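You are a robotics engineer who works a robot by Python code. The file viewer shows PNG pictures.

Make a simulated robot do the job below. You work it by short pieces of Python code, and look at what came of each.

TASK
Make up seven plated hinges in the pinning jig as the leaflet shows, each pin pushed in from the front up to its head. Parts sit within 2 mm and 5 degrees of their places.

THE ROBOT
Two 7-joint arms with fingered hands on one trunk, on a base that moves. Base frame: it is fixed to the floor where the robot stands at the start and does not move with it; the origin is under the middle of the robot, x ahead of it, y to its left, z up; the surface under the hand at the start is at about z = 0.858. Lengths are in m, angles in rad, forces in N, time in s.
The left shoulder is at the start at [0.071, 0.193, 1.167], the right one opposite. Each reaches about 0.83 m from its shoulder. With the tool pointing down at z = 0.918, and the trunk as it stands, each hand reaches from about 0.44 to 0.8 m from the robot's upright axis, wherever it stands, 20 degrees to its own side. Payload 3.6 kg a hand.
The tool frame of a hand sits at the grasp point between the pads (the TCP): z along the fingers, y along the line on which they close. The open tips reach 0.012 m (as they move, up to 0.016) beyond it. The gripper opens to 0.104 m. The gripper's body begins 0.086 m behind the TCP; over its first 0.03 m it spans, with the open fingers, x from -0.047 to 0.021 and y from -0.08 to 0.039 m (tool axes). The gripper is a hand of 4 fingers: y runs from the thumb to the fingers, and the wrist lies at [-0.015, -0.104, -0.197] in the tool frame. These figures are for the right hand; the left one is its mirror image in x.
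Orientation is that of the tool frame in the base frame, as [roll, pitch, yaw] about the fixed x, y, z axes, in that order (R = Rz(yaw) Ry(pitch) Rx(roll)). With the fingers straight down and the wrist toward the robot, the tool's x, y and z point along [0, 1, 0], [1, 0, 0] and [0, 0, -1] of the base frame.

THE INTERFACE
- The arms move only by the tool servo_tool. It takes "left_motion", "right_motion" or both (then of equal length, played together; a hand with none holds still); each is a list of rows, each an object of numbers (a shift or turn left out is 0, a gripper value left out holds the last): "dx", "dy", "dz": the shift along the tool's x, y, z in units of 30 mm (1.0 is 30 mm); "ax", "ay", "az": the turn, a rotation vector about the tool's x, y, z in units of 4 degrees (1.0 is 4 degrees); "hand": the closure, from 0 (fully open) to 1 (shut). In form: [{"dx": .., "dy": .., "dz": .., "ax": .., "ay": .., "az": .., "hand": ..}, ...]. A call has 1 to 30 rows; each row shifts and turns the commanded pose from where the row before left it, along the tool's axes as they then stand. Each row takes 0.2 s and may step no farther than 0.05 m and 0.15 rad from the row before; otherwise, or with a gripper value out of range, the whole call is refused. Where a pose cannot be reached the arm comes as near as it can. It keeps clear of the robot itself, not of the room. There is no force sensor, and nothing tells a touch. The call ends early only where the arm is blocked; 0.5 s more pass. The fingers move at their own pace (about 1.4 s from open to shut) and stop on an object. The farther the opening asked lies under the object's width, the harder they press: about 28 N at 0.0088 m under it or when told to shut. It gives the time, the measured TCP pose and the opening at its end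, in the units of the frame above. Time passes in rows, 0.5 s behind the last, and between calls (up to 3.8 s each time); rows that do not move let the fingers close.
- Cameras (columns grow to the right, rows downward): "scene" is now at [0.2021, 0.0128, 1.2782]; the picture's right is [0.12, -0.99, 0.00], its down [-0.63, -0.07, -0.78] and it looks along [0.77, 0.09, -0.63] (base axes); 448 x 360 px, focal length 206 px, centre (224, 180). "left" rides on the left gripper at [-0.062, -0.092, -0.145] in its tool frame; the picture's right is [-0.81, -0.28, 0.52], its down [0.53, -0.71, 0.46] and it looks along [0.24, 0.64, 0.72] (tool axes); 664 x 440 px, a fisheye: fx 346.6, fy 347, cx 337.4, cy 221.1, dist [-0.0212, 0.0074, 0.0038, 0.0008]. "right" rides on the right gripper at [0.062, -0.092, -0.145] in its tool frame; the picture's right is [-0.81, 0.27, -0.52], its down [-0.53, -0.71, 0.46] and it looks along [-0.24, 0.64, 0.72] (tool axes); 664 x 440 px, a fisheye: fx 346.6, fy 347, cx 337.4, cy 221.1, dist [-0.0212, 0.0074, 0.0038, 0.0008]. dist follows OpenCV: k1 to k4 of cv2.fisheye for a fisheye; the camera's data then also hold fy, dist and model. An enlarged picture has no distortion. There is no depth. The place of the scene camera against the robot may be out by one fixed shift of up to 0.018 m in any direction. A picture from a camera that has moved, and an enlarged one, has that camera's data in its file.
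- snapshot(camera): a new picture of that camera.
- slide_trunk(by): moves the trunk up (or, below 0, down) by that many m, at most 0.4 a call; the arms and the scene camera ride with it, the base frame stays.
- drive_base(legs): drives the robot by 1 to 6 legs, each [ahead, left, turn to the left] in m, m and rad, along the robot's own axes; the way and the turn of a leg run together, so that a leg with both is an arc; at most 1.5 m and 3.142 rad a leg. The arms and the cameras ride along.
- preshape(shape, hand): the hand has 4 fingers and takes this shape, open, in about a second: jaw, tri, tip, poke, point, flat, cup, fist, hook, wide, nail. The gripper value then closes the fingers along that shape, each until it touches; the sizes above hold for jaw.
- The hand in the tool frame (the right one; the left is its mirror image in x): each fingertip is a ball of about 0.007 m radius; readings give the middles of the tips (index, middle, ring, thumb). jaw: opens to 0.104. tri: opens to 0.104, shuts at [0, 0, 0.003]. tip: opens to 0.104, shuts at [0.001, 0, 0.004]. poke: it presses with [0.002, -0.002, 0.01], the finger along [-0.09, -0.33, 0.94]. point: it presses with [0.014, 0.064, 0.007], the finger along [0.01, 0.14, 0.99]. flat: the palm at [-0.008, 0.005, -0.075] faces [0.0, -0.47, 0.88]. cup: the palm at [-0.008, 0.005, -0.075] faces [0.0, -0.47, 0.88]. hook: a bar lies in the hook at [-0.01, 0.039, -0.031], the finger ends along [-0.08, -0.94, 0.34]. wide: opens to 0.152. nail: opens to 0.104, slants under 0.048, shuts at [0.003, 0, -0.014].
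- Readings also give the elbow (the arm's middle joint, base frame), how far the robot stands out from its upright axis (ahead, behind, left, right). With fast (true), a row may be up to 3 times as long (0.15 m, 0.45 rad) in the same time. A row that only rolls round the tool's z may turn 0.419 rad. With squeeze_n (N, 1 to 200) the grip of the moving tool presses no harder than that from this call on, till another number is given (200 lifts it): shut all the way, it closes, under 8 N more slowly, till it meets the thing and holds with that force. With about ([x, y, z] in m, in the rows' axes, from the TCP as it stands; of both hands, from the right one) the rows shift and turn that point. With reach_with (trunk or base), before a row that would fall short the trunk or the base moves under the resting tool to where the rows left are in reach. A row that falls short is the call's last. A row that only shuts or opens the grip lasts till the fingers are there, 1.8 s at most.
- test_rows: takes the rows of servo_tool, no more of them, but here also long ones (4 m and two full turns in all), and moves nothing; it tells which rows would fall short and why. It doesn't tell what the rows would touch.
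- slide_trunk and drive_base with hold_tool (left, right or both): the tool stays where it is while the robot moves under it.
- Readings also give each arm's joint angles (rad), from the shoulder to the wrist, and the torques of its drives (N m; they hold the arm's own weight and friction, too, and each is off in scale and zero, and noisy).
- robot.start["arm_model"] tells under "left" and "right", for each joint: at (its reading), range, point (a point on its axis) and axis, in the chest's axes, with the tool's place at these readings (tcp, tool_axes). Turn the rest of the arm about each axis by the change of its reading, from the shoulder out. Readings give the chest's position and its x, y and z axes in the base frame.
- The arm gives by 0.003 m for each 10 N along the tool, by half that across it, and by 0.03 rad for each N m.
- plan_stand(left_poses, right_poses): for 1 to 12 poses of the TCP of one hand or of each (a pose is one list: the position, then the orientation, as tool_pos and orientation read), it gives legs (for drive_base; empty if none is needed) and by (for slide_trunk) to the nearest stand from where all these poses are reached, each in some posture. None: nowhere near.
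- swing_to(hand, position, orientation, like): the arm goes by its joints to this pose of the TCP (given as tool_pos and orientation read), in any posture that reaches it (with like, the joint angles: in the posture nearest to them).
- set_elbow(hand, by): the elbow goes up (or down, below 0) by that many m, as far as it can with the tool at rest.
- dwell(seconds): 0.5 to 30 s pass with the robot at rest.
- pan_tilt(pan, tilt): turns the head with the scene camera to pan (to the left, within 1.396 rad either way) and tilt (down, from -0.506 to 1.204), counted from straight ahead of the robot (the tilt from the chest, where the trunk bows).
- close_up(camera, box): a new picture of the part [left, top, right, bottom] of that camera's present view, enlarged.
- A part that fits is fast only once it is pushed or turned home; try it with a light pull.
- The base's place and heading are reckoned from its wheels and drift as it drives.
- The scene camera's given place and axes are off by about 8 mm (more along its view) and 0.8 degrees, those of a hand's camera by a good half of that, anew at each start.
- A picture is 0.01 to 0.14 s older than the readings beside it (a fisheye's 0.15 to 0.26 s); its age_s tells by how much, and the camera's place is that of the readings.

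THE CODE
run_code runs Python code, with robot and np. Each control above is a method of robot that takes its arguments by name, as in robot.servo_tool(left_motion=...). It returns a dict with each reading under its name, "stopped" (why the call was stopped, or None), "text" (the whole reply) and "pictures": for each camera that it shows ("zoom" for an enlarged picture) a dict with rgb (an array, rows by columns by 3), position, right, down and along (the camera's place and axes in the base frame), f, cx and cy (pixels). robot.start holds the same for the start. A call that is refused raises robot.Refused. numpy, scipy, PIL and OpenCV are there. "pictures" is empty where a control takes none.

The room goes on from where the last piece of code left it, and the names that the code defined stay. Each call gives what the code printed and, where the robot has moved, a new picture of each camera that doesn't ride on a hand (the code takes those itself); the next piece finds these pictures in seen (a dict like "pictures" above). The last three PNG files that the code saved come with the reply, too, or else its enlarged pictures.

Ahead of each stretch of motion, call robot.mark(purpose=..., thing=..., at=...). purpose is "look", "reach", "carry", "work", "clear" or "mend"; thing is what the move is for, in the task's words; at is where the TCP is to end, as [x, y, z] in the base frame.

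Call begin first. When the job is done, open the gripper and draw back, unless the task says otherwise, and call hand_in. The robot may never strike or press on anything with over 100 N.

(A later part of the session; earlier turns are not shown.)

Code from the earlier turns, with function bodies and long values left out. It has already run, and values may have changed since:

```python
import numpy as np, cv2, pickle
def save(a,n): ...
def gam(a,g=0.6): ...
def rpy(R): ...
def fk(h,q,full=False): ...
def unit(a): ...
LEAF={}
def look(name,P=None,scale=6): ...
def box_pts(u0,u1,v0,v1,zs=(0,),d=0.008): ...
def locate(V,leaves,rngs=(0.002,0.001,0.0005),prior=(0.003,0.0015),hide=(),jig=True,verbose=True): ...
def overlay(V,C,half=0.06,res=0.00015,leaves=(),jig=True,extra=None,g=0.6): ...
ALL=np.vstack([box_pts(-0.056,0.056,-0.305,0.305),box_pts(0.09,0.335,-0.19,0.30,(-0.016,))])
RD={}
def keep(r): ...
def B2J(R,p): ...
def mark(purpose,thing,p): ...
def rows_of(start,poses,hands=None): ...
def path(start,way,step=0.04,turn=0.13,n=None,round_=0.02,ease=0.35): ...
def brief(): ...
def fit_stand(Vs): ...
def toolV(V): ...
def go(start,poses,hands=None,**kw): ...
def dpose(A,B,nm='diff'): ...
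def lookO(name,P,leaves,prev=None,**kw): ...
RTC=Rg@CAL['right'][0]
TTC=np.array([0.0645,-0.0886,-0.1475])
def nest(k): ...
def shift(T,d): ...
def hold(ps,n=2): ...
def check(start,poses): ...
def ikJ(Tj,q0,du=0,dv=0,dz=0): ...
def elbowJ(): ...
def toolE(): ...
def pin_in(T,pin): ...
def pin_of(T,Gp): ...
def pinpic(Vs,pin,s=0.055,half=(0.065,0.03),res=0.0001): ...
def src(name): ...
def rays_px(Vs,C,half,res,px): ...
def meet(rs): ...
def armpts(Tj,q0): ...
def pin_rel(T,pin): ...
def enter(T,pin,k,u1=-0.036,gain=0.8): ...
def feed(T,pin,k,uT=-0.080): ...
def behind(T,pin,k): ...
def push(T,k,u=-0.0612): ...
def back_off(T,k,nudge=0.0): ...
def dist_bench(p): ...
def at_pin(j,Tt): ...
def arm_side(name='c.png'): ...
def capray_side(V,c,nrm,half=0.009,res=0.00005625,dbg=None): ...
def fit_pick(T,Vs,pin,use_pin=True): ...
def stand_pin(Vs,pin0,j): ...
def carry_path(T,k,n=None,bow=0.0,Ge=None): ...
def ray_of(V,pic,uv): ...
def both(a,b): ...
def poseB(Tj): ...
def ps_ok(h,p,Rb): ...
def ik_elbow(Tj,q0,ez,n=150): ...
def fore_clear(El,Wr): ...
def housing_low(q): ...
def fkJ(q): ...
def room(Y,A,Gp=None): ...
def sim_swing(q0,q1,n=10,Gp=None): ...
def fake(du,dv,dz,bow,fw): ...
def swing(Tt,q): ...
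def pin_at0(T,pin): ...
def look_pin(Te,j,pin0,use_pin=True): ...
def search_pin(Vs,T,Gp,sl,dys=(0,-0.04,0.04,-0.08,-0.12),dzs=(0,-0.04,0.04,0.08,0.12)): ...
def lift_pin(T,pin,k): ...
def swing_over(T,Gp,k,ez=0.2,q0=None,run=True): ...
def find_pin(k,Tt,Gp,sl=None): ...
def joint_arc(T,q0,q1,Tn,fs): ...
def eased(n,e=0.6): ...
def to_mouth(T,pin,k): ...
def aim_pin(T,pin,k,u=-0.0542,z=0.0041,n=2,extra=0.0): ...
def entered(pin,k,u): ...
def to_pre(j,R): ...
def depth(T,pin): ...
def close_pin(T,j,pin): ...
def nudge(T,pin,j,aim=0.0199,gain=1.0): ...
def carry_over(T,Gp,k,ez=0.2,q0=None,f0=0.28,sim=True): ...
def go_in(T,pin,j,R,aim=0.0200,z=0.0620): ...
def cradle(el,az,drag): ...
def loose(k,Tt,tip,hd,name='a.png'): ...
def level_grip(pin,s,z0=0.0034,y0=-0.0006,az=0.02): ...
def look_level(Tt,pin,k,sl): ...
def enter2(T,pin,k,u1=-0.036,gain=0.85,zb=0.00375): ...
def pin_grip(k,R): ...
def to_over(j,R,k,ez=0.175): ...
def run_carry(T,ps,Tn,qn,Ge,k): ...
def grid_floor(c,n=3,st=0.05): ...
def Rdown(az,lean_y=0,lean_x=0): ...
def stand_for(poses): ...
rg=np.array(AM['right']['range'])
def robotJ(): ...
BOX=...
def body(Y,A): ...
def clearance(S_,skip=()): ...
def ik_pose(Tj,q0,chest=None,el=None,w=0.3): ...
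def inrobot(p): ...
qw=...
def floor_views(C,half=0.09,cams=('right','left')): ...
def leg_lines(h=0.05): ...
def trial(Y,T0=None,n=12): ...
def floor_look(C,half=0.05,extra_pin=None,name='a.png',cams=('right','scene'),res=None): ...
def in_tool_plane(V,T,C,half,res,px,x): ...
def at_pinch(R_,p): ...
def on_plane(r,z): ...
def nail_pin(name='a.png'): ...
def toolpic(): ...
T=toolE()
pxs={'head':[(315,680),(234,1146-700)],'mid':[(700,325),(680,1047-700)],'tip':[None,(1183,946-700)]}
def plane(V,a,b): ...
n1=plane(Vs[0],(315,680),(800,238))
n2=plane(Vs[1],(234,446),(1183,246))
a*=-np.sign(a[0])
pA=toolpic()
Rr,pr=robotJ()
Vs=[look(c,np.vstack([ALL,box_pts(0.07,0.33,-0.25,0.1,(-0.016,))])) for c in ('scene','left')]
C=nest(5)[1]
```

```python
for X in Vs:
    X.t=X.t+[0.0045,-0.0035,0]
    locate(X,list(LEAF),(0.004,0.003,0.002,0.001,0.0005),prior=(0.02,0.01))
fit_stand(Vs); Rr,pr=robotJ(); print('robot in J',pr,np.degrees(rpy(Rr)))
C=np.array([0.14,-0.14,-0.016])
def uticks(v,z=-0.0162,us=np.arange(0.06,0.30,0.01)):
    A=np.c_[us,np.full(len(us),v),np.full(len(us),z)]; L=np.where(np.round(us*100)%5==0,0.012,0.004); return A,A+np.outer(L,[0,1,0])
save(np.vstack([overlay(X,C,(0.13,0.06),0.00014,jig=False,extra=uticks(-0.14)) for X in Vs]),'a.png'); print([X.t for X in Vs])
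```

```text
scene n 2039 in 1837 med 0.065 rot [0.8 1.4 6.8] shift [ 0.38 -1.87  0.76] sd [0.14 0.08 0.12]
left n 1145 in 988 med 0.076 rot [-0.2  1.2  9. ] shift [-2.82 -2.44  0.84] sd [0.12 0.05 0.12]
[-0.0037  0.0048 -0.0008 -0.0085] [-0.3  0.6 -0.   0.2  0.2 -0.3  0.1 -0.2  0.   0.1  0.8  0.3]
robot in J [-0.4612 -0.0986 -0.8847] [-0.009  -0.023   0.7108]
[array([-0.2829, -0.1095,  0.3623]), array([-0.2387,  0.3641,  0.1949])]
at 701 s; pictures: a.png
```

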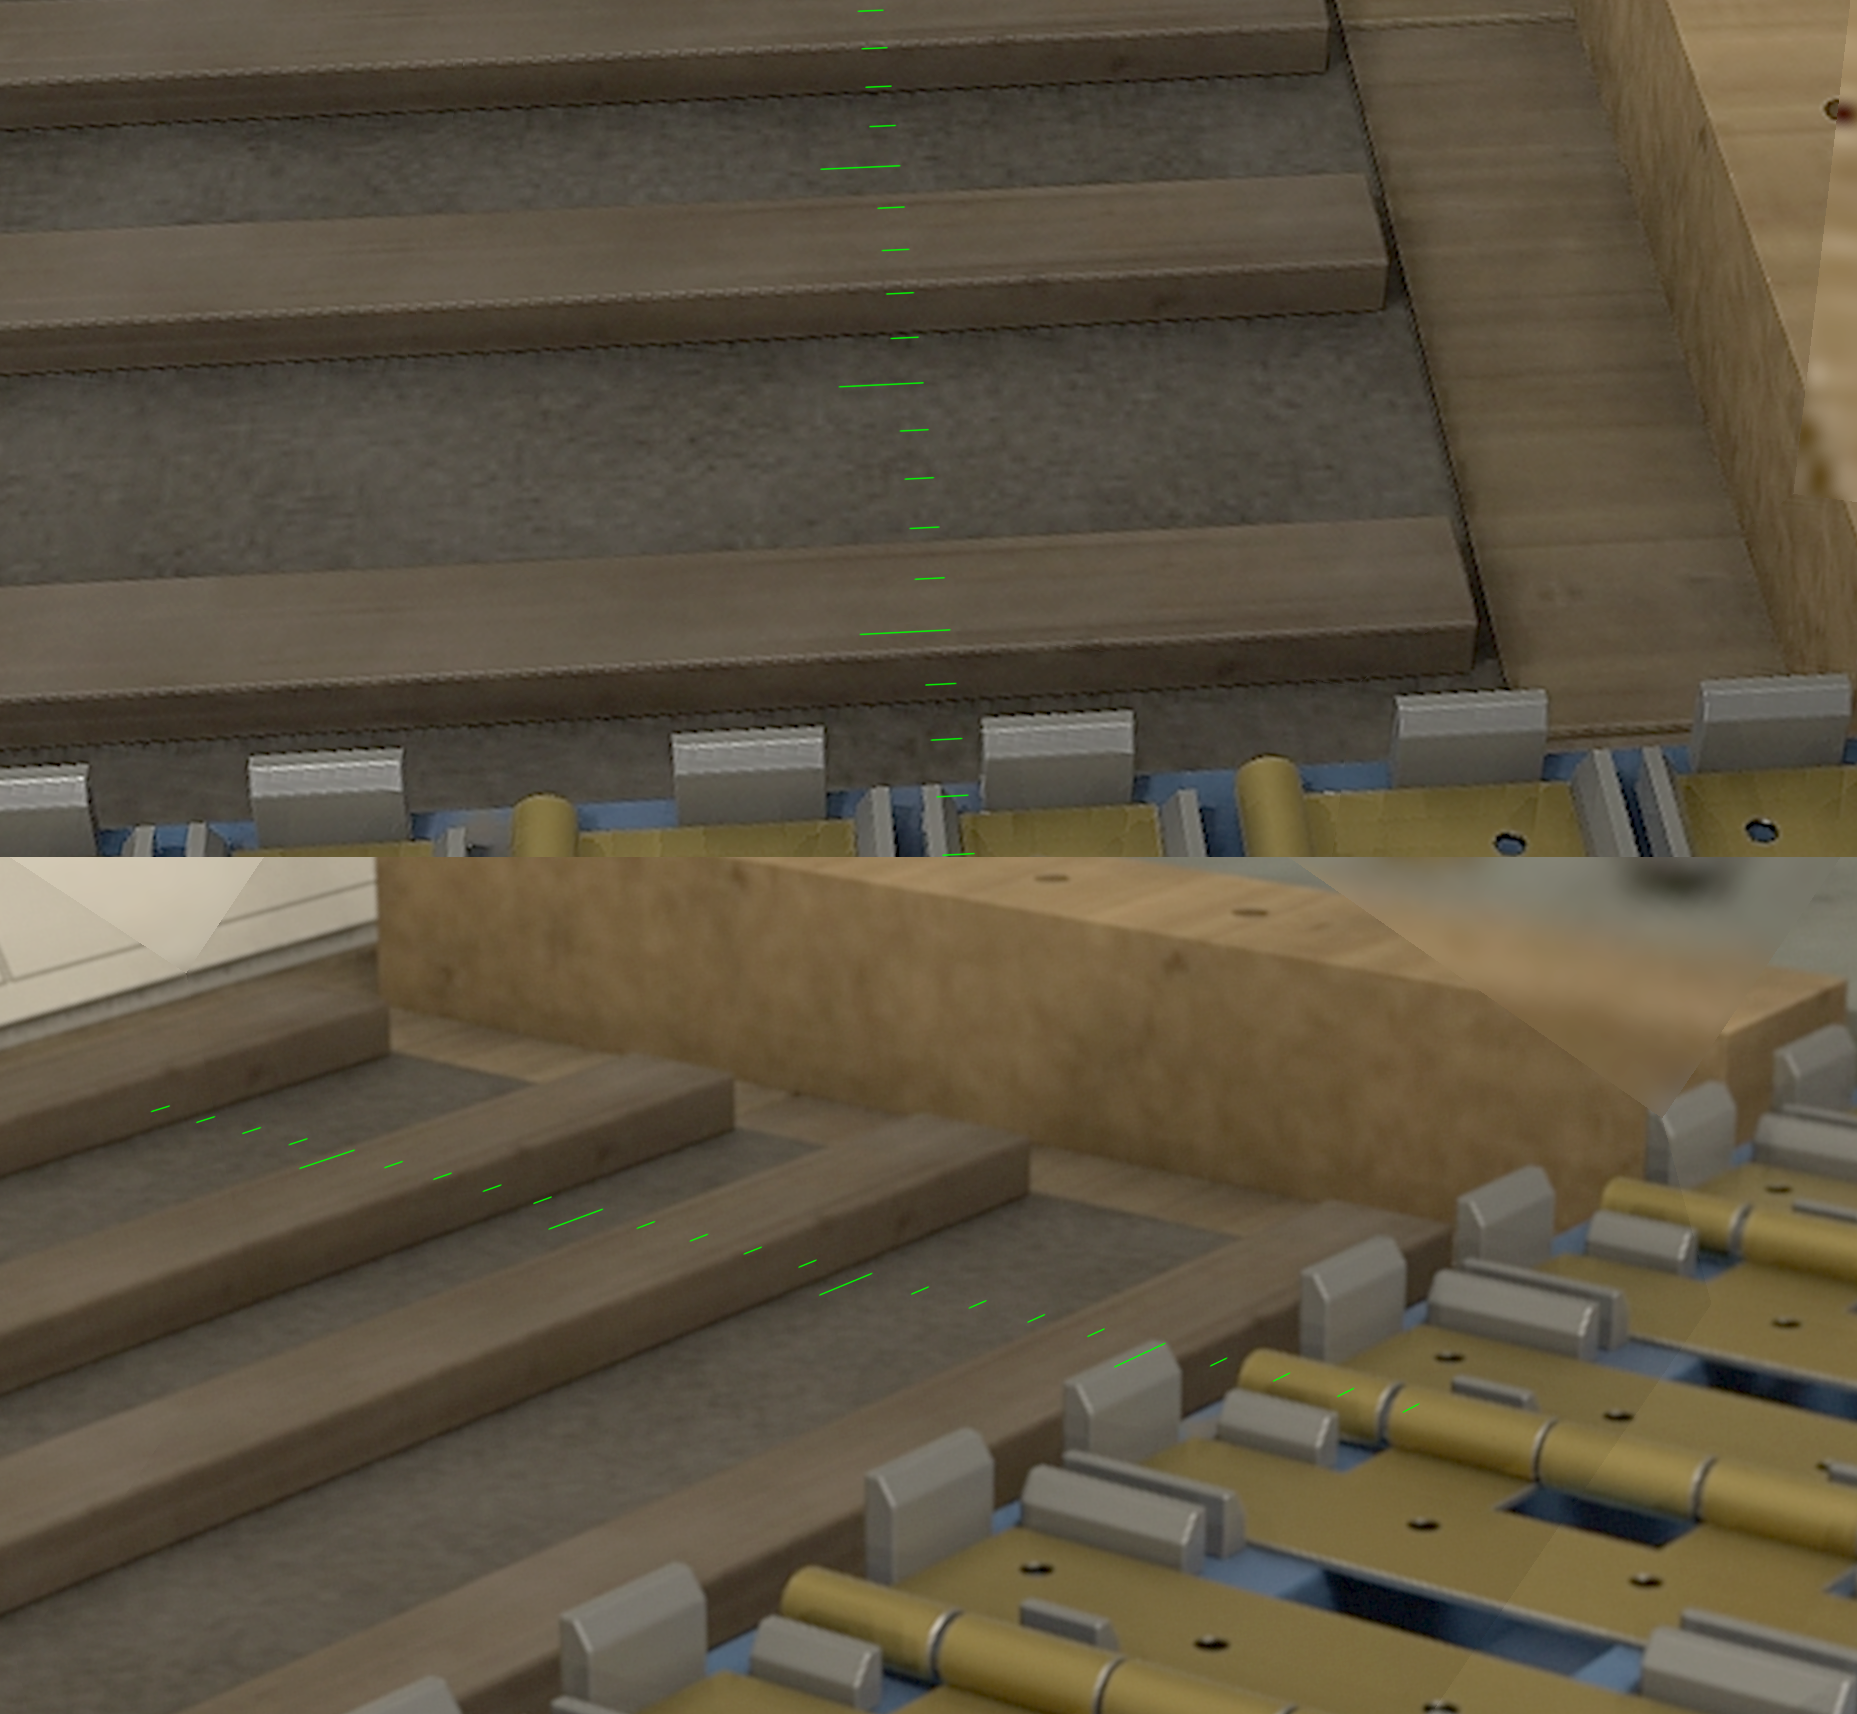

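```python
T=toolE(); q_=np.array(RD['right_joint angles'])
way=[(Rdown(-45,0,1),np.array([-0.25,-0.44,-0.225])),(Rdown(20,0,0),np.array([-0.21,-0.445,-0.055])),(Rdown(70,0,0),np.array([-0.15,-0.37,0.06])),(Rdown(86,0,0),np.array([-0.03,-0.24,0.075]))]
ps=path(T,way,step=0.045,turn=0.14,round_=0.05,n=30,ease=0.14); rows=rows_of(T,ps)
print(max(np.linalg.norm([r['ax'],r['ay'],r['az']]) for r in rows)*np.radians(4),max(np.linalg.norm([r['dx'],r['dy'],r['dz']]) for r in rows)*0.03)
print(robot.test_rows(right_motion=rows)['text'])
q=q_.copy()
for i,Y in enumerate(ps):
    q,e,m,A=ik_pose(Y,q)
    pinS=[(Y[1]+Y[0]@np.array(p_),0.004,'pin') for p_ in ([0.052,0,0.012],[-0.05,0,-0.03])]
    if i%2==1: print((Y[1]*1000).round(0),q.round(2),round(e,4),(A[3]*1000).round(0),clearance(body(Y,A)+pinS))
```

```text
0.128700396601604 0.03650359823181148
every row is in reach
right fingertips at the last pose, as now bent (base frame): [[0.348, -0.131, 0.972], [0.357, -0.146, 1.015], [0.372, -0.153, 1.022], [0.345, -0.145, 0.973]]
[-287. -402. -334.] [-0.08  0.32 -0.25  1.74 -0.44 -1.4   2.15] 0.0 [-528. -380.   22.] (162, 'h1', 'top')
[-277. -412. -305.] [-0.15  0.44 -0.28  1.87 -0.43 -1.36  2.03] 0.0 [-538. -416.   42.] (155, 'h1', 'top')
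[-267. -423. -274.] [-0.22  0.59 -0.29  2.   -0.4  -1.29  1.92] 0.0 [-540. -457.   70.] (157, 'h1', 'top')
[-256. -434. -243.] [-0.31  0.77 -0.26  2.12 -0.36 -1.2   1.84] 0.0 [-533. -502.  108.] (166, 'h1', 'top')
[-246. -441. -208.] [-0.43  0.98 -0.2   2.22 -0.33 -1.08  1.79] 0.0 [-514. -544.  157.] (150, 'h4', 'top')
[-237. -442. -170.] [-0.69  1.18  0.01  2.32 -0.33 -0.94  1.78] 0.0 [-485. -578.  216.] (123, 'h4', 'top')
[-228. -443. -131.] [-1.07  1.18  0.46  2.39 -0.24 -0.7   1.56] 0.0 [-495. -582.  261.] (107, 'h4', 'top')
[-219. -444.  -93.] [-1.15  1.03  0.74  2.42  0.27 -0.47  0.88] 0.0 [-532. -567.  277.] (97, 'h2', 'top')
[-209. -443.  -55.] [-1.15  0.97  0.96  2.42  1.04 -0.47  0.03] 0.0 [-546. -560.  282.] (81, 'h3', 'top')
[-192. -423.  -21.] [-1.15  1.03  1.13  2.43  1.44 -0.6  -0.37] 0.0 [-527. -570.  285.] (66, 'h3', 'top')
[-175. -401.   12.] [-1.09  1.13  1.25  2.41  1.68 -0.78 -0.6 ] 0.0 [-497. -582.  280.] (71, 'h3', 'top')
[-158. -380.   44.] [-1.02  1.26  1.34  2.37  1.86 -0.95 -0.75] 0.0 [-456. -594.  277.] (80, 'h3', 'jig')
[-125. -343.   63.] [-0.99  1.48  1.38  2.3   1.93 -1.   -0.76] 0.0 [-386. -601.  282.] (67, 'h3', 'jig')
[ -76. -290.   69.] [-0.98  1.77  1.39  2.18  1.94 -0.96 -0.71] 0.0 [-297. -586.  291.] (46, 'h7', 'jig')
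[ -30. -240.   75.] [-0.99  2.03  1.42  2.    2.   -0.97 -0.75] 0.0 [-223. -552.  297.] (48, 'h7', 'jig')
at 701 s; pictures: scene
```

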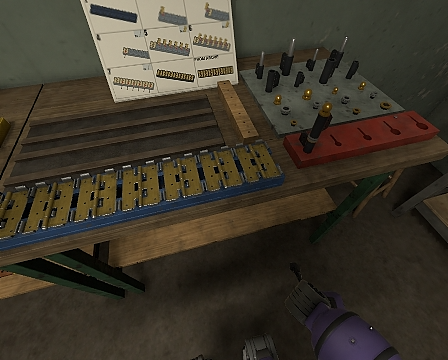

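```python
from scipy.optimize import minimize
chestJ=B2J(np.array(RD['chest axes']).T,np.array(RD['chest position']))
def fkq(q):
    p,r_,pts,axs=fk('right',q,True); return (chestJ[0]@r_,chestJ[0]@p+chestJ[1]),pts@chestJ[0].T+chestJ[1]
BL=np.array([b[0] for b in BOX.values()]+[[-0.07,-0.9,-0.03]]);BH=np.array([b[1] for b in BOX.values()]+[[0.06,-0.36,0.01]])
def clr(Y,A):
    S_=body(Y,A)+[(Y[1]+Y[0]@np.array(p_),0.004,'pin') for p_ in ([0.052,0,0.015],[-0.05,0,-0.03])]; P=np.array([s[0] for s in S_]); r_=np.array([s[1] for s in S_])
    d=np.linalg.norm(P[:,None]-np.clip(P[:,None],BL,BH),axis=2).min(1)-r_
    own=(np.linalg.norm((P[6:]-pr-[0.0,0,0])[:,:2]*[1,0.85],axis=1)-r_[6:]).min()
    return d.min(),own
Tf=(Rdown(90,0,0),np.array([0.135,-0.125,0.055]))
qf,e,m,A=ik_pose(Tf,np.array([1.6,0.7,-1.1,1.2,1.9,-1.3,-1.0]),el=np.array([-0.14,-0.42,0.22])); print(qf.round(2),e,m,(A[3]*1000).round(0),clr(Tf,A))
def eval_(qw,verbose=False,n=8):
    c=0
    for qa,qb in ((q_,qw),(qw,qf)):
        Ya,Yb=fkq(qa)[0],fkq(qb)[0]; c+=0.05*np.linalg.norm(qb-qa)
        for f_ in np.linspace(0,1,n+1):
            Y,A=fkq(qa*(1-f_)+qb*f_); d,own=clr(Y,A); tilt=np.degrees(np.arccos(-Y[0][2,2])); dev=np.linalg.norm(np.cross(Y[1]-Ya[1],unit(Yb[1]-Ya[1])))
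            c+=(max(0,0.045-d)/0.02)**2+(max(0,0.19-own)/0.03)**2+(tilt/40)**2/n*3+(max(0,dev-0.15)/0.03)**2
            if verbose: print(round(f_,2),(Y[1]*1000).round(0),(A[3]*1000).round(0),round(d*1000),round(own*1000),round(tilt),round(dev*1000))
    return c
best=None
for W,az in (([-0.18,-0.36,0.03],50),([-0.2,-0.33,0.06],70)):
    qw0=ik_pose((Rdown(az),np.array(W)),np.array([0.8,1.1,-0.5,2.3,1.5,-1.0,-0.4]),el=np.array([-0.33,-0.55,0.12]))[0]
    s=minimize(eval_,qw0,method='L-BFGS-B',bounds=[(a+0.08,b-0.08) for a,b in rg],options=dict(maxiter=40,eps=1e-3)); print(s.fun,s.x.round(2))
    if best is None or s.fun<best.fun: best=s
qw=best.x; eval_(qw,True)
```

```text
[ 1.83  0.39 -1.23  1.07  1.79 -1.3  -0.98] 4.6017742427739705e-07 0.7079163358662688 [ -97. -378.  229.] (np.float64(0.03243144246389375), np.float64(0.4213159060994708))
code344:18: RuntimeWarning: invalid value encountered in arccos
  Y,A=fkq(qa*(1-f_)+qb*f_); d,own=clr(Y,A); tilt=np.degrees(np.arccos(-Y[0][2,2])); dev=np.linalg.norm(np.cross(Y[1]-Ya[1],unit(Yb[1]-Ya[1])))
nan [-0.03  0.74  0.7   2.43  1.44 -1.55 -0.46]
nan [ 0.15  0.82  0.62  2.43  1.67 -1.7  -0.57]
0.0 [-297. -391. -358.] [-517. -350.    7.] 172 132 2 0
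0.12 [-281. -405. -339.] [-513. -373.   12.] 141 167 13 17
0.25 [-258. -413. -308.] [-510. -396.   18.] 103 196 23 31
0.38 [-231. -417. -265.] [-505. -417.   26.] 70 222 30 43
0.5 [-206. -418. -213.] [-501. -438.   36.] 67 242 33 50
0.62 [-186. -415. -155.] [-496. -459.   47.] 69 260 32 50
0.75 [-173. -409.  -95.] [-490. -478.   59.] 37 275 26 42
0.88 [-168. -398.  -36.] [-484. -496.   73.] 26 284 16 25
1.0 [-170. -381.   18.] [-478. -512.   87.] 46 289 4 0
0.0 [-170. -381.   18.] [-478. -512.   87.] 46 289 4 0
0.12 [-125. -341.    7.] [-430. -498.   58.] 17 297 13 17
0.25 [ -80. -292.    3.] [-374. -481.   42.] 2 303 21 28
0.38 [ -40. -238.    7.] [-315. -464.   41.] -10 317 26 39
0.5 [  -7. -187.   13.] [-257. -447.   54.] -23 337 27 52
0.62 [  22. -143.   20.] [-203. -429.   81.] -28 361 25 64
0.75 [  52. -115.   26.] [-157. -411.  121.] -8 385 19 65
0.88 [  88. -108.   35.] [-121. -394.  171.] 8 406 11 47
Traceback (most recent call last):
  File "code344", line 27, in <module>
    qw=best.x; eval_(qw,True)
               ~~~~~^^^^^^^^^
  File "code344", line 20, in eval_
    if verbose: print(round(f_,2),(Y[1]*1000).round(0),(A[3]*1000).round(0),round(d*1000),round(own*1000),round(tilt),round(dev*1000))
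                                                                                                          ~~~~~^^^^^^
ValueError: cannot convert float NaN to integer
at 701 s; pictures: none, as the robot has not moved
```

```python
def eval_(qw,verbose=False,n=8):
    c=0
    for j,(qa,qb) in enumerate(((q_,qw),(qw,qf))):
        Ya,Yb=fkq(qa)[0],fkq(qb)[0]; c+=0.08*np.linalg.norm(qb-qa)
        for f_ in np.linspace(0,1,n+1):
            Y,A=fkq(qa*(1-f_)+qb*f_); d,own=clr(Y,A); tilt=np.degrees(np.arccos(np.clip(-Y[0][2,2],-1,1))); dev=np.linalg.norm(np.cross(Y[1]-Ya[1],unit(Yb[1]-Ya[1])))
            c+=(max(0,0.045-d)/0.015)**2+(max(0,0.13-own)/0.03)**2+(tilt/40)**2/n*3+(max(0,dev-0.15)/0.03)**2
            if verbose: print(round(f_,2),(Y[1]*1000).round(0),(A[3]*1000).round(0),round(d*1000),round(own*1000),round(tilt),round(dev*1000))
    return c
Tf=(Rdown(90,0,0),np.array([0.135,-0.125,0.06]))
qf,e,m,A=ik_pose(Tf,np.array([1.6,0.7,-1.1,1.2,1.9,-1.3,-1.0]),el=np.array([-0.14,-0.42,0.22]))
best=None
for qw0 in ([0.3,1.1,0.1,2.35,1.3,-1.2,-0.3],[0.6,1.2,-0.3,2.35,0.8,-1.0,0.3]):
    s=minimize(eval_,np.array(qw0),method='L-BFGS-B',bounds=[(a+0.1,b-0.1) for a,b in rg],options=dict(maxiter=50,eps=1e-3)); print(s.fun,s.x.round(2))
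    if best is None or s.fun<best.fun: best=s
qw=best.x; eval_(qw,True)
```

```text
14.480019006042479 [ 0.27  1.6   0.85  2.41  2.76 -1.91 -1.44]
49.88717337743381 [ 0.74  2.16  0.27  2.41  1.6  -1.3  -1.57]
0.0 [-297. -391. -358.] [-517. -350.    7.] 172 132 2 0
0.12 [-272. -431. -328.] [-498. -405.   17.] 124 200 18 48
0.25 [-232. -450. -267.] [-476. -456.   38.] 56 256 32 90
0.38 [-194. -453. -181.] [-452. -502.   67.] 35 299 40 124
0.5 [-171. -445.  -81.] [-429. -540.  105.] 27 333 40 141
0.62 [-170. -430.   19.] [-407. -569.  151.] 35 353 33 135
0.75 [-190. -408.  107.] [-388. -589.  202.] 108 328 21 109
0.88 [-230. -382.  179.] [-373. -599.  257.] 185 286 9 63
1.0 [-287. -355.  234.] [-362. -598.  313.] 263 227 2 0
0.0 [-287. -355.  234.] [-362. -598.  313.] 263 227 2 0
0.12 [-232. -353.  228.] [-364. -599.  265.] 219 272 12 27
0.25 [-172. -351.  214.] [-348. -590.  218.] 165 319 22 54
0.38 [-109. -339.  190.] [-316. -572.  180.] 101 366 28 72
0.5 [ -47. -308.  160.] [-271. -545.  155.] 39 397 31 74
0.62 [   8. -258.  129.] [-221. -510.  148.] 42 403 31 56
0.75 [  53. -201.   99.] [-171. -470.  160.] 7 411 25 27
0.88 [  92. -152.   74.] [-128. -425.  188.] 24 418 15 5
1.0 [ 135. -125.   60.] [ -97. -378.  230.] 36 421 0 0
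at 701 s; pictures: none, as the robot has not moved
```

```python
def try_way(way,n):
    ps=path(T,way,step=0.045,turn=0.14,round_=0.05,n=n,ease=0.14)
    for nm,fn in (('least',lambda Y,q:ik_pose(Y,q)[0]),('limits',lambda Y,q:ikJ(Y,q)[0])):
        q=q_.copy(); print(nm)
        for i,Y in enumerate(ps):
            q=fn(Y,q); A=fkq(q)[1]
            if i%4==3 or i==len(ps)-1: print('  ',(Y[1]*1000).round(0),q.round(2),(A[3]*1000).round(0),np.round(clr(Y,A),3))
    x=robot.test_rows(right_motion=rows_of(T,ps[1::2]))['text']; print(x.split('\n')[0]); return ps
wayU=[(Rdown(-35,0,0),np.array([-0.215,-0.345,-0.30])),(Rdown(35,0,0),np.array([-0.18,-0.30,-0.17])),(Rdown(75,0,0),np.array([-0.168,-0.275,0.0])),(Rdown(86,0,0),np.array([-0.135,-0.25,0.075])),Tf]
ps=try_way(wayU,40)
```

```text
least
   [-270. -377. -343.] [-0.04  0.33 -0.35  1.7  -0.51 -1.35  2.1 ] [-519. -380.   17.] [0.167 0.133]
   [-243. -361. -321.] [-0.05  0.47 -0.48  1.8  -0.55 -1.24  1.9 ] [-513. -419.   30.] [0.169 0.145]
   [-215. -344. -297.] [-0.02  0.65 -0.59  1.9  -0.53 -1.09  1.69] [-493. -466.   51.] [0.176 0.168]
   [-201. -327. -249.] [ 0.02  0.91 -0.67  2.09 -0.42 -0.93  1.45] [-462. -524.   95.] [0.132 0.196]
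   [-188. -310. -200.] [ 0.16  1.17 -0.78  2.23 -0.2  -0.71  1.15] [-413. -567.  149.] [0.079 0.203]
   [-177. -293. -125.] [ 0.49  1.42 -0.92  2.38  0.36 -0.53  0.57] [-370. -592.  217.] [0.044 0.23 ]
   [-169. -277.  -14.] [ 0.79  1.54 -0.77  2.49  1.4  -0.7  -0.38] [-359. -598.  266.] [0.053 0.268]
   [-101. -234.   73.] [ 1.25  1.11 -0.69  2.28  1.7  -1.3  -0.5 ] [-265. -557.  190.] [0.061 0.324]
   [  21. -178.   66.] [ 1.49  0.7  -0.84  1.77  1.58 -1.44 -0.64] [-166. -468.  166.] [0.034 0.39 ]
   [ 135. -125.   60.] [ 1.7   0.33 -0.92  1.07  1.54 -1.46 -0.96] [-101. -361.  198.] [0.036 0.414]
limits
   [-270. -377. -343.] [-0.1   0.09 -0.11  1.71 -0.66 -1.21  1.87] [-541. -314.   14.] [0.167 0.107]
   [-243. -361. -321.] [-0.15  0.21 -0.21  1.81 -0.66 -1.08  1.64] [-550. -350.   25.] [0.169 0.117]
   [-215. -344. -297.] [-0.16  0.39 -0.29  1.91 -0.56 -0.93  1.37] [-544. -401.   39.] [0.176 0.143]
   [-201. -327. -249.] [-0.16  0.7  -0.38  2.1  -0.35 -0.83  1.14] [-516. -483.   77.] [0.132 0.186]
   [-188. -310. -200.] [ 0.01  1.1  -0.59  2.23 -0.13 -0.7   1.  ] [-438. -559.  138.] [0.079 0.203]
   [-177. -293. -125.] [ 0.38  1.4  -0.8   2.38  0.39 -0.54  0.53] [-375. -592.  214.] [0.044 0.23 ]
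   [-169. -277.  -14.] [ 0.71  1.54 -0.68  2.5   1.4  -0.7  -0.37] [-359. -598.  266.] [0.053 0.268]
   [-101. -234.   73.] [ 1.36  1.16 -0.84  2.28  1.73 -1.23 -0.51] [-265. -564.  211.] [0.061 0.324]
   [  21. -178.   66.] [ 1.67  0.79 -1.12  1.78  1.72 -1.26 -0.65] [-164. -488.  209.] [0.034 0.398]
   [ 135. -125.   60.] [ 1.78  0.38 -1.11  1.09  1.69 -1.37 -0.95] [ -99. -375.  218.] [0.036 0.419]
every row is in reach
at 701 s; pictures: scene
```

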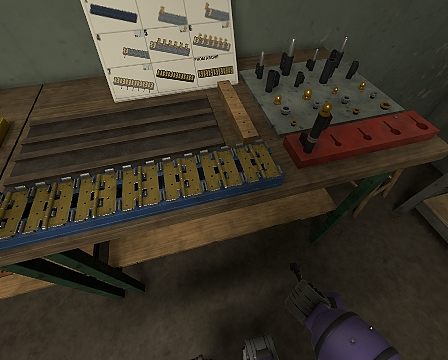

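```python
wayU=[(Rdown(-35,0,0),np.array([-0.215,-0.35,-0.30])),(Rdown(33,0,0),np.array([-0.178,-0.325,-0.17])),(Rdown(74,0,0),np.array([-0.166,-0.30,0.0])),(Rdown(85,0,0),np.array([-0.10,-0.255,0.078]))]
ps=path(T,wayU,step=0.032,turn=0.15,round_=0.04,n=30,ease=0.15); rows=rows_of(T,ps)
print(max(np.linalg.norm([r['ax'],r['ay'],r['az']]) for r in rows)*np.radians(4),max(np.linalg.norm([r['dx'],r['dy'],r['dz']]) for r in rows)*0.03)
assert check(T,ps)
mark('carry','the dropped pin to the rails, for a firm grip',np.array([0.155,-0.125,-0.02]))
go(T,ps); brief(); print('elbow',elbowJ())
save(np.hstack([pA,toolpic()]),'a.png')
```

```text
0.13392960926983882 0.027657157185998493
t 707.2 tcpJ [ -99.6 -253.2   79.2] rpy [-179.7    0.   175.1] w 0.0004 q [1.112, 1.11, -0.497, 2.279, 1.714, -1.382, -0.52]
 tips [[0.0043, 0.0096, -0.0135], [-0.0088, -0.0028, -0.057], [-0.0253, -0.0047, -0.0641], [0.0028, -0.006, -0.0143]]
elbow [-0.2769 -0.5634  0.1789]
at 707 s; pictures: scene, a.png
```

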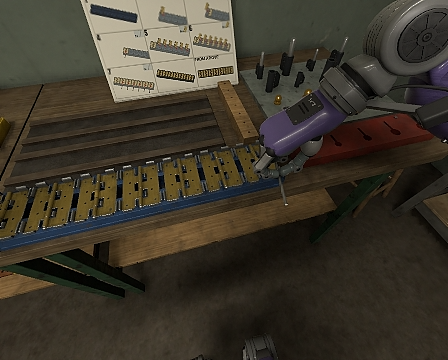

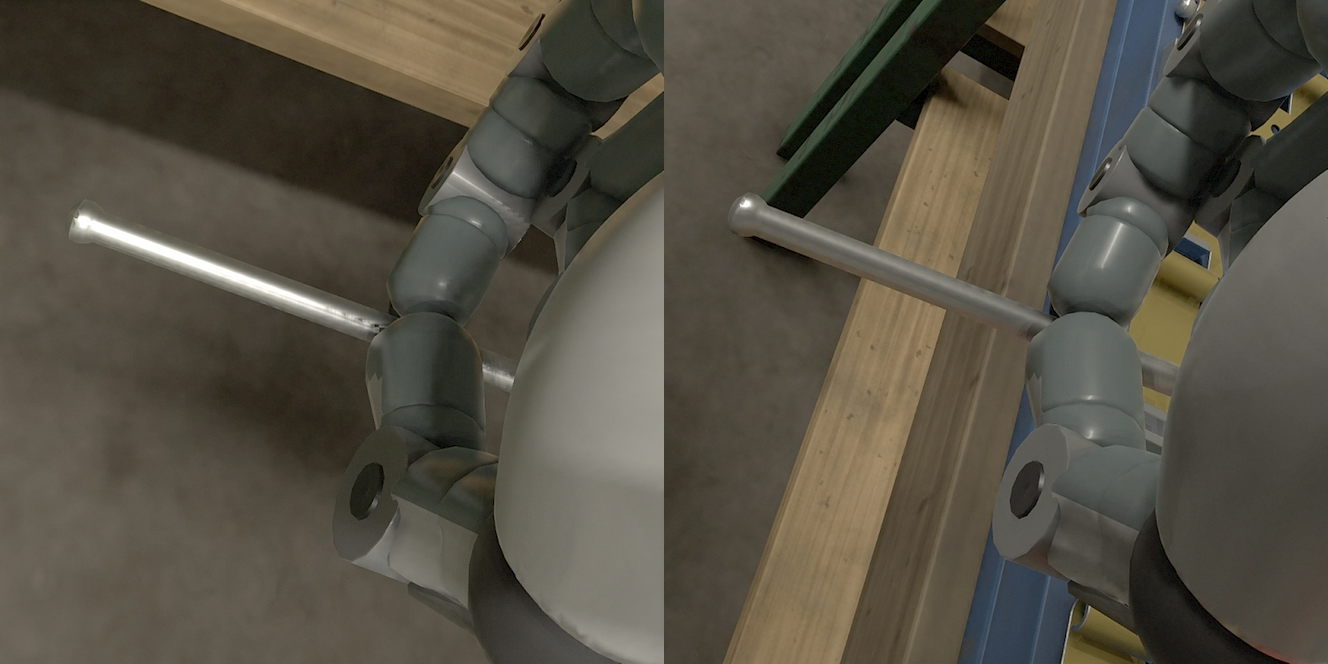

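```python
Gn=(np.array([0.053,0.0007,0.008]),unit(np.array([-0.945,0.0,-0.325])))
slN=[np.arange(0.008,0.04,0.003),np.r_[np.arange(0.008,0.036,0.003),np.arange(0.068,0.085,0.003)],np.arange(0.008,0.04,0.003)]
T,pin,Vs=find_pin(7,shift(toolE(),[-0.001,0,0]),Gn,slN); Gn=pin_in(T,pin); print(Gn)
print('pinch is',(Gn[0][0]-0.0035)/-Gn[1][0],'from the head; at',Gn[0]+Gn[1]*(Gn[0][0]-0.0035)/-Gn[1][0])
```

```text
tool err [-2.65 -2.52 -2.65] [ 0.07  0.14 -0.27]
vs reading [-3.65 -2.52 -2.65] [ 0.07  0.14 -0.27]
score 27 of 38
pin [('right', 11, 11, 4.79), ('left', 16, 13, 4.76), ('scene', 8, 1, 4.51)]
in tool [ 0.    1.51 -9.72] [-0.9461  0.0028 -0.3239] | tip [-54.84   3.48 100.81] dir [ 0.9432 -0.0819  0.3219]
(array([0.0529, 0.0014, 0.0084]), array([-0.9461,  0.0028, -0.3239]))
pinch is 0.052183190485552 from the head; at [ 0.0035  0.0015 -0.0085]
at 707 s; pictures: a.png
```

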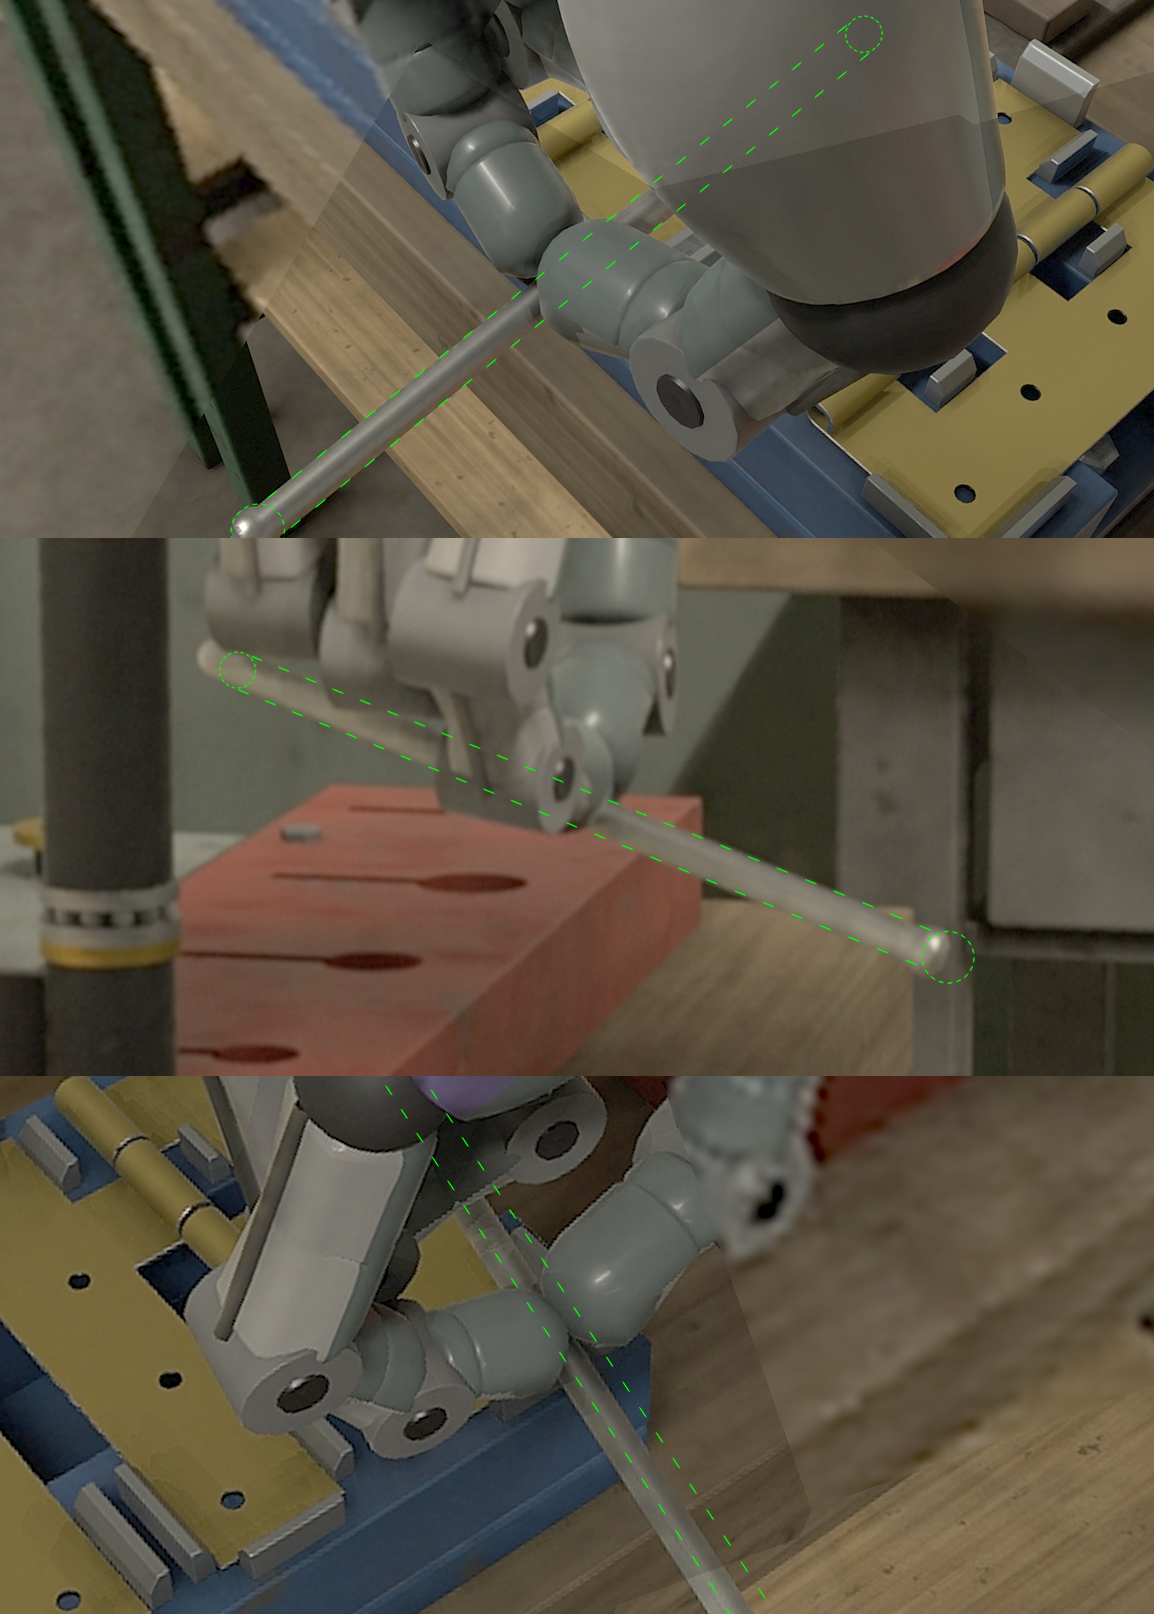

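```python
T=shift(toolE(),[-0.001,0,0]); q_=np.array(RD['right_joint angles'])
for vv in (-0.125,-0.095,-0.07):
    Tl=(Rdown(90),np.array([0.158,vv,-0.0225])); way=[(Rdown(89),np.array([0.02,vv-0.05,0.075])),shift(Tl,[-0.012,0,0.08]),shift(Tl,[0,0,0.04]),Tl]
    ps=path(T,way,n=16,round_=0.03); q=q_.copy(); o=[]
    for Y in ps:
        q,e,m,A=ik_pose(Y,q); o.append(clearance([s for s in body(Y,A) if s[2] in ('fa','el','ua')]))
    print(vv,q.round(2),(A[3]*1000).round(0),min(o),o[-1],check(T,ps))
```

```text
-0.125 [ 1.63  0.2  -0.86  0.77  1.44 -1.39 -1.21] [-101. -322.  174.] (32, 'fa', 'plunger') (51, 'fa', 'plunger') True
-0.095 [ 1.64  0.13 -0.88  0.72  1.42 -1.36 -1.18] [ -98. -301.  178.] (39, 'fa', 'plunger') (71, 'el', 'plunger') True
-0.07 [ 1.66  0.07 -0.89  0.66  1.41 -1.34 -1.18] [ -96. -281.  183.] (46, 'fa', 'plunger') (84, 'el', 'plunger') True
at 707 s; pictures: scene
```

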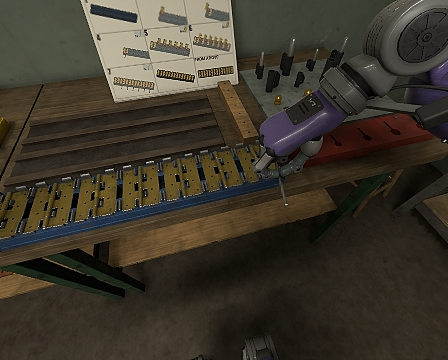

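```python
vv=-0.105; Tl=(Rdown(90),np.array([0.1575,vv,-0.0225])); Th=shift(Tl,[0,0,0.036])
ps=hold(path(T,[(Rdown(89),np.array([0.02,vv-0.05,0.078])),shift(Tl,[-0.016,0,0.08]),Th],n=12,round_=0.035,ease=0.7),3); assert check(T,ps)
go(T,ps); brief(); print('elbow',elbowJ())
def rail_look(Tt,pin,sl,name='a.png',search=True):
    Pp=np.vstack([pin[0]+np.outer(np.arange(-0.01,0.12,0.005),pin[1])+d for d in([0,0,0],[0,.025,0],[0,-.025,0],[0,0,.025],[0,0,-.012])])
    V=look('right'); T=(toolE()[0],Tt[1]); V.R=T[0]@RTC; V.t=T[1]+T[0]@TTC; V.cover(robot,np.vstack([Pp,box_pts(-0.056,0.056,-0.2,0.15)]),4.5)
    locate(V,list(LEAF),(0.004,0.002,0.001,0.0005),prior=(0.002,0.002)); T=toolV(V); dpose(T,Tt,'tool err'); dpose(T,toolE(),'vs reading')
    Vs=[V]+[lookO(c,np.vstack([Pp,ALL[::3]]),list(LEAF),verbose=False) for c in ('left','scene')]
    return T,Vs
T,Vs=rail_look(Th,pin_of(Th,Gn),slN)
pin=search_pin(Vs,T,Gn,slN,(0,-0.04,0.04),(0,-0.04,0.04)); pin_rel(T,pin); print((pin[0]*1000).round(1),pin[1])
save(pinpic(Vs,pin,half=(0.075,0.035),res=0.00013),'a.png')
```

```text
t 710.3 tcpJ [ 158.7 -105.9   16.2] rpy [179.7   0.1 180. ] w 0.0003 q [1.663, 0.182, -0.836, 0.838, 1.415, -1.44, -1.105]
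 tips [[0.0038, 0.0084, -0.0143], [-0.0088, -0.0028, -0.057], [-0.0253, -0.0047, -0.0641], [0.0028, -0.006, -0.0143]]
elbow [-0.0941 -0.317   0.1824]
right n 1153 in 997 med 0.084 rot [ 0.9  3.3 -1.2] shift [-0.16 -0.18  0.6 ] sd [0.09 0.03 0.08]
tool err [-0.55 -0.13  0.46] [ 0.36  0.05 -0.08]
vs reading [-1.75  0.43 -0.31] [ 0.05  0.19 -0.07]
score 34 of 38
pin [('right', 11, 11, 4.74), ('left', 15, 11, 4.74), ('scene', 11, 10, 4.94)]
pin in tool at x=0 [ 0.    1.29 -9.17] [-0.944 -0.043 -0.327] head x 52.6
[ 104.4 -101.3    5. ] [ 0.9443 -0.0468  0.3256]
at 710 s; pictures: scene, a.png
```

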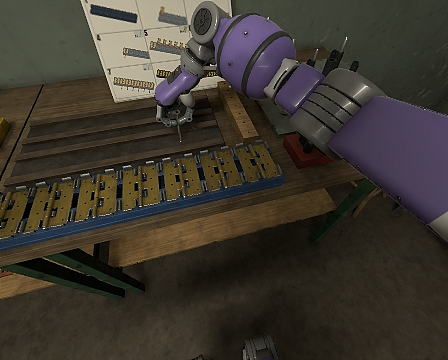

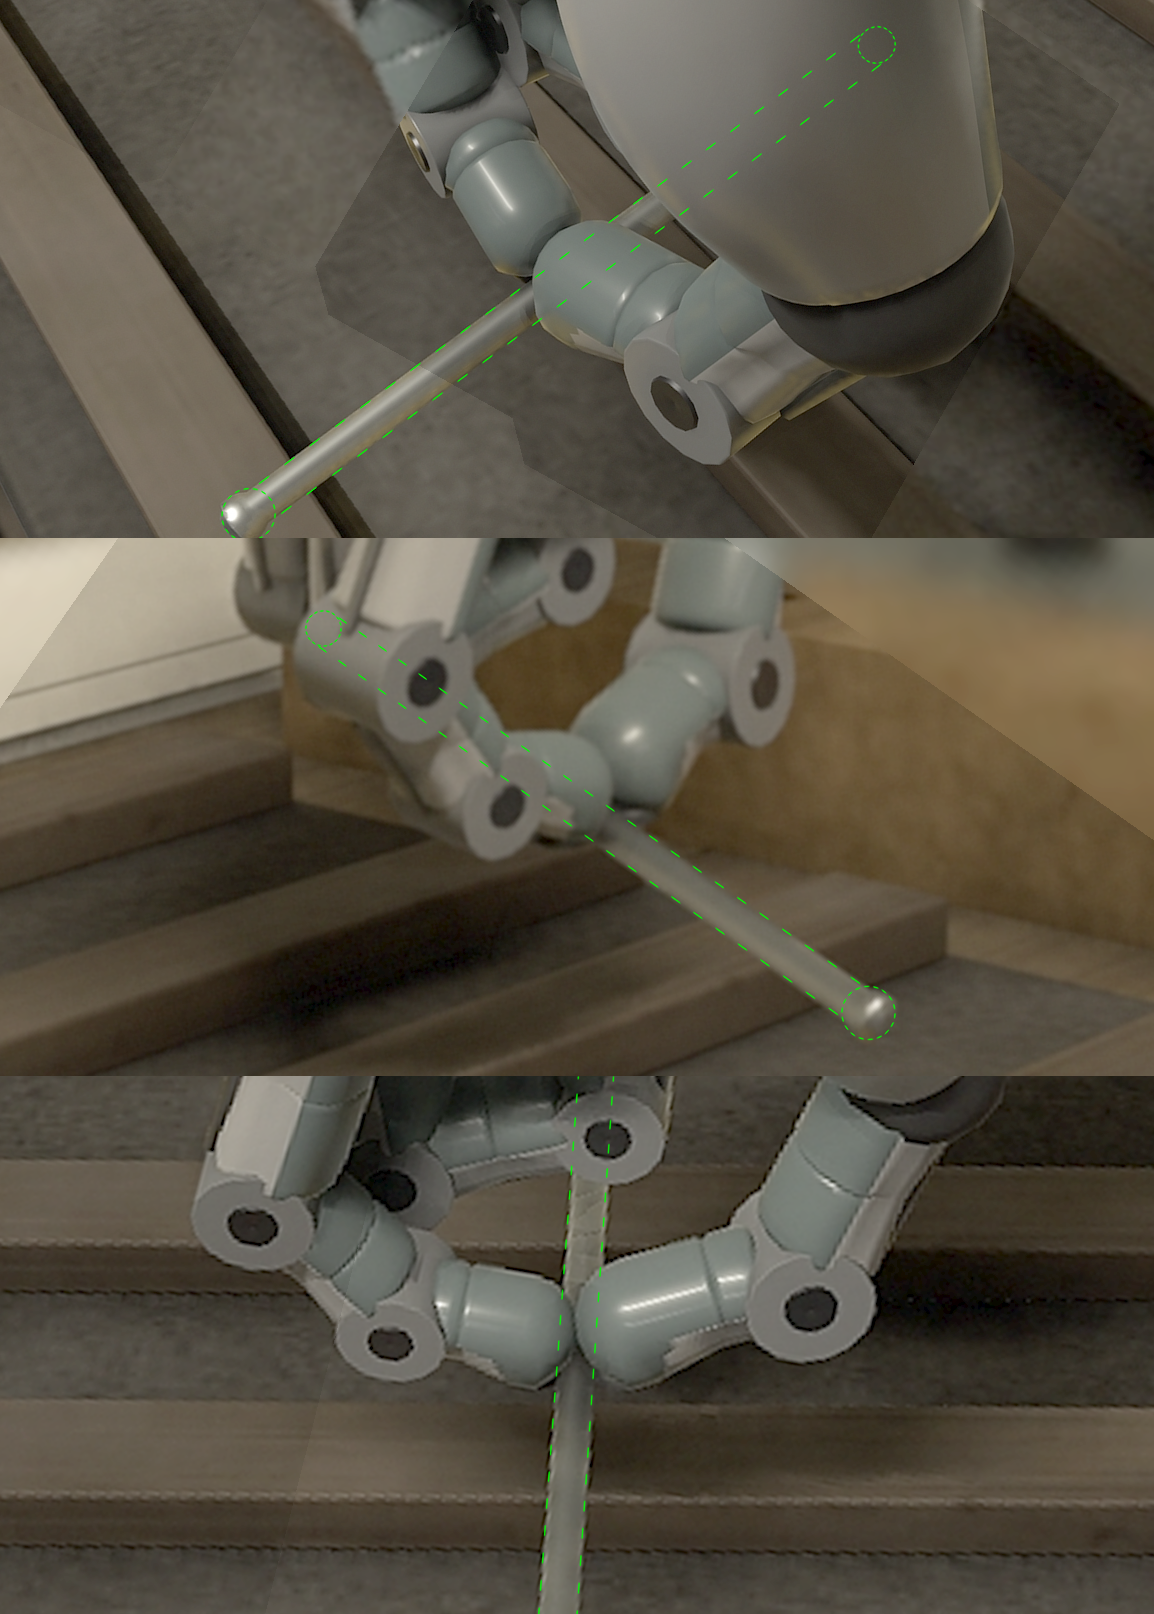

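```python
Tl=(Rdown(92.5),np.array([0.1570,vv,-0.0212]))
ps=hold(path(T,[shift(Tl,[0,0,0.017]),Tl],n=8,round_=0.008,ease=0.9),3); assert check(T,ps)
go(T,ps); brief()
pinE=(np.array([0.1015,vv+0.0015,-0.0129]),unit(np.array([1,0,-0.011])))
slR=[np.arange(0.008,0.04,0.003),np.arange(0.008,0.04,0.003),np.r_[np.arange(0.008,0.04,0.003),np.arange(0.07,0.1,0.003)]]
T,Vs=rail_look(Tl,pinE,slR)
pin=search_pin(Vs,T,pin_in(T,pinE),slR,(0,-0.04,0.04),(0,-0.04,0.04)); pin_rel(T,pin); print((pin[0]*1000).round(1),pin[1],((pin[0]+0.08*pin[1])*1000).round(1))
save(pinpic(Vs,pin,half=(0.075,0.035),res=0.00013),'a.png')
```

```text
t 712.6 tcpJ [ 157.4 -103.5  -19.6] rpy [-179.8   -0.1 -177.6] w 0.0005 q [1.646, 0.134, -0.841, 0.714, 1.408, -1.415, -1.232]
 tips [[0.0038, 0.0084, -0.0143], [-0.0088, -0.0028, -0.057], [-0.0253, -0.0047, -0.0641], [0.0028, -0.006, -0.0143]]
right n 926 in 639 med 0.129 rot [ 0.7  0.4 -0.2] shift [-0.18  0.08 -0.28] sd [0.09 0.04 0.11]
tool err [-0.22  0.17 -0.24] [-0.12  0.16 -0.12]
vs reading [-0.62 -1.62  0.1 ] [ 0.04  0.02 -0.01]
score 40 of 43
pin [('right', 11, 11, 4.79), ('left', 11, 11, 4.84), ('scene', 20, 18, 4.89)]
pin in tool at x=0 [ 0.    1.   -8.56] [-0.999 -0.046 -0.012] head x 55.2
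[ 101.5 -103.5  -13.4] [ 0.9999 -0.0048  0.0093] [ 181.5 -103.9  -12.6]
at 713 s; pictures: scene, a.png
```

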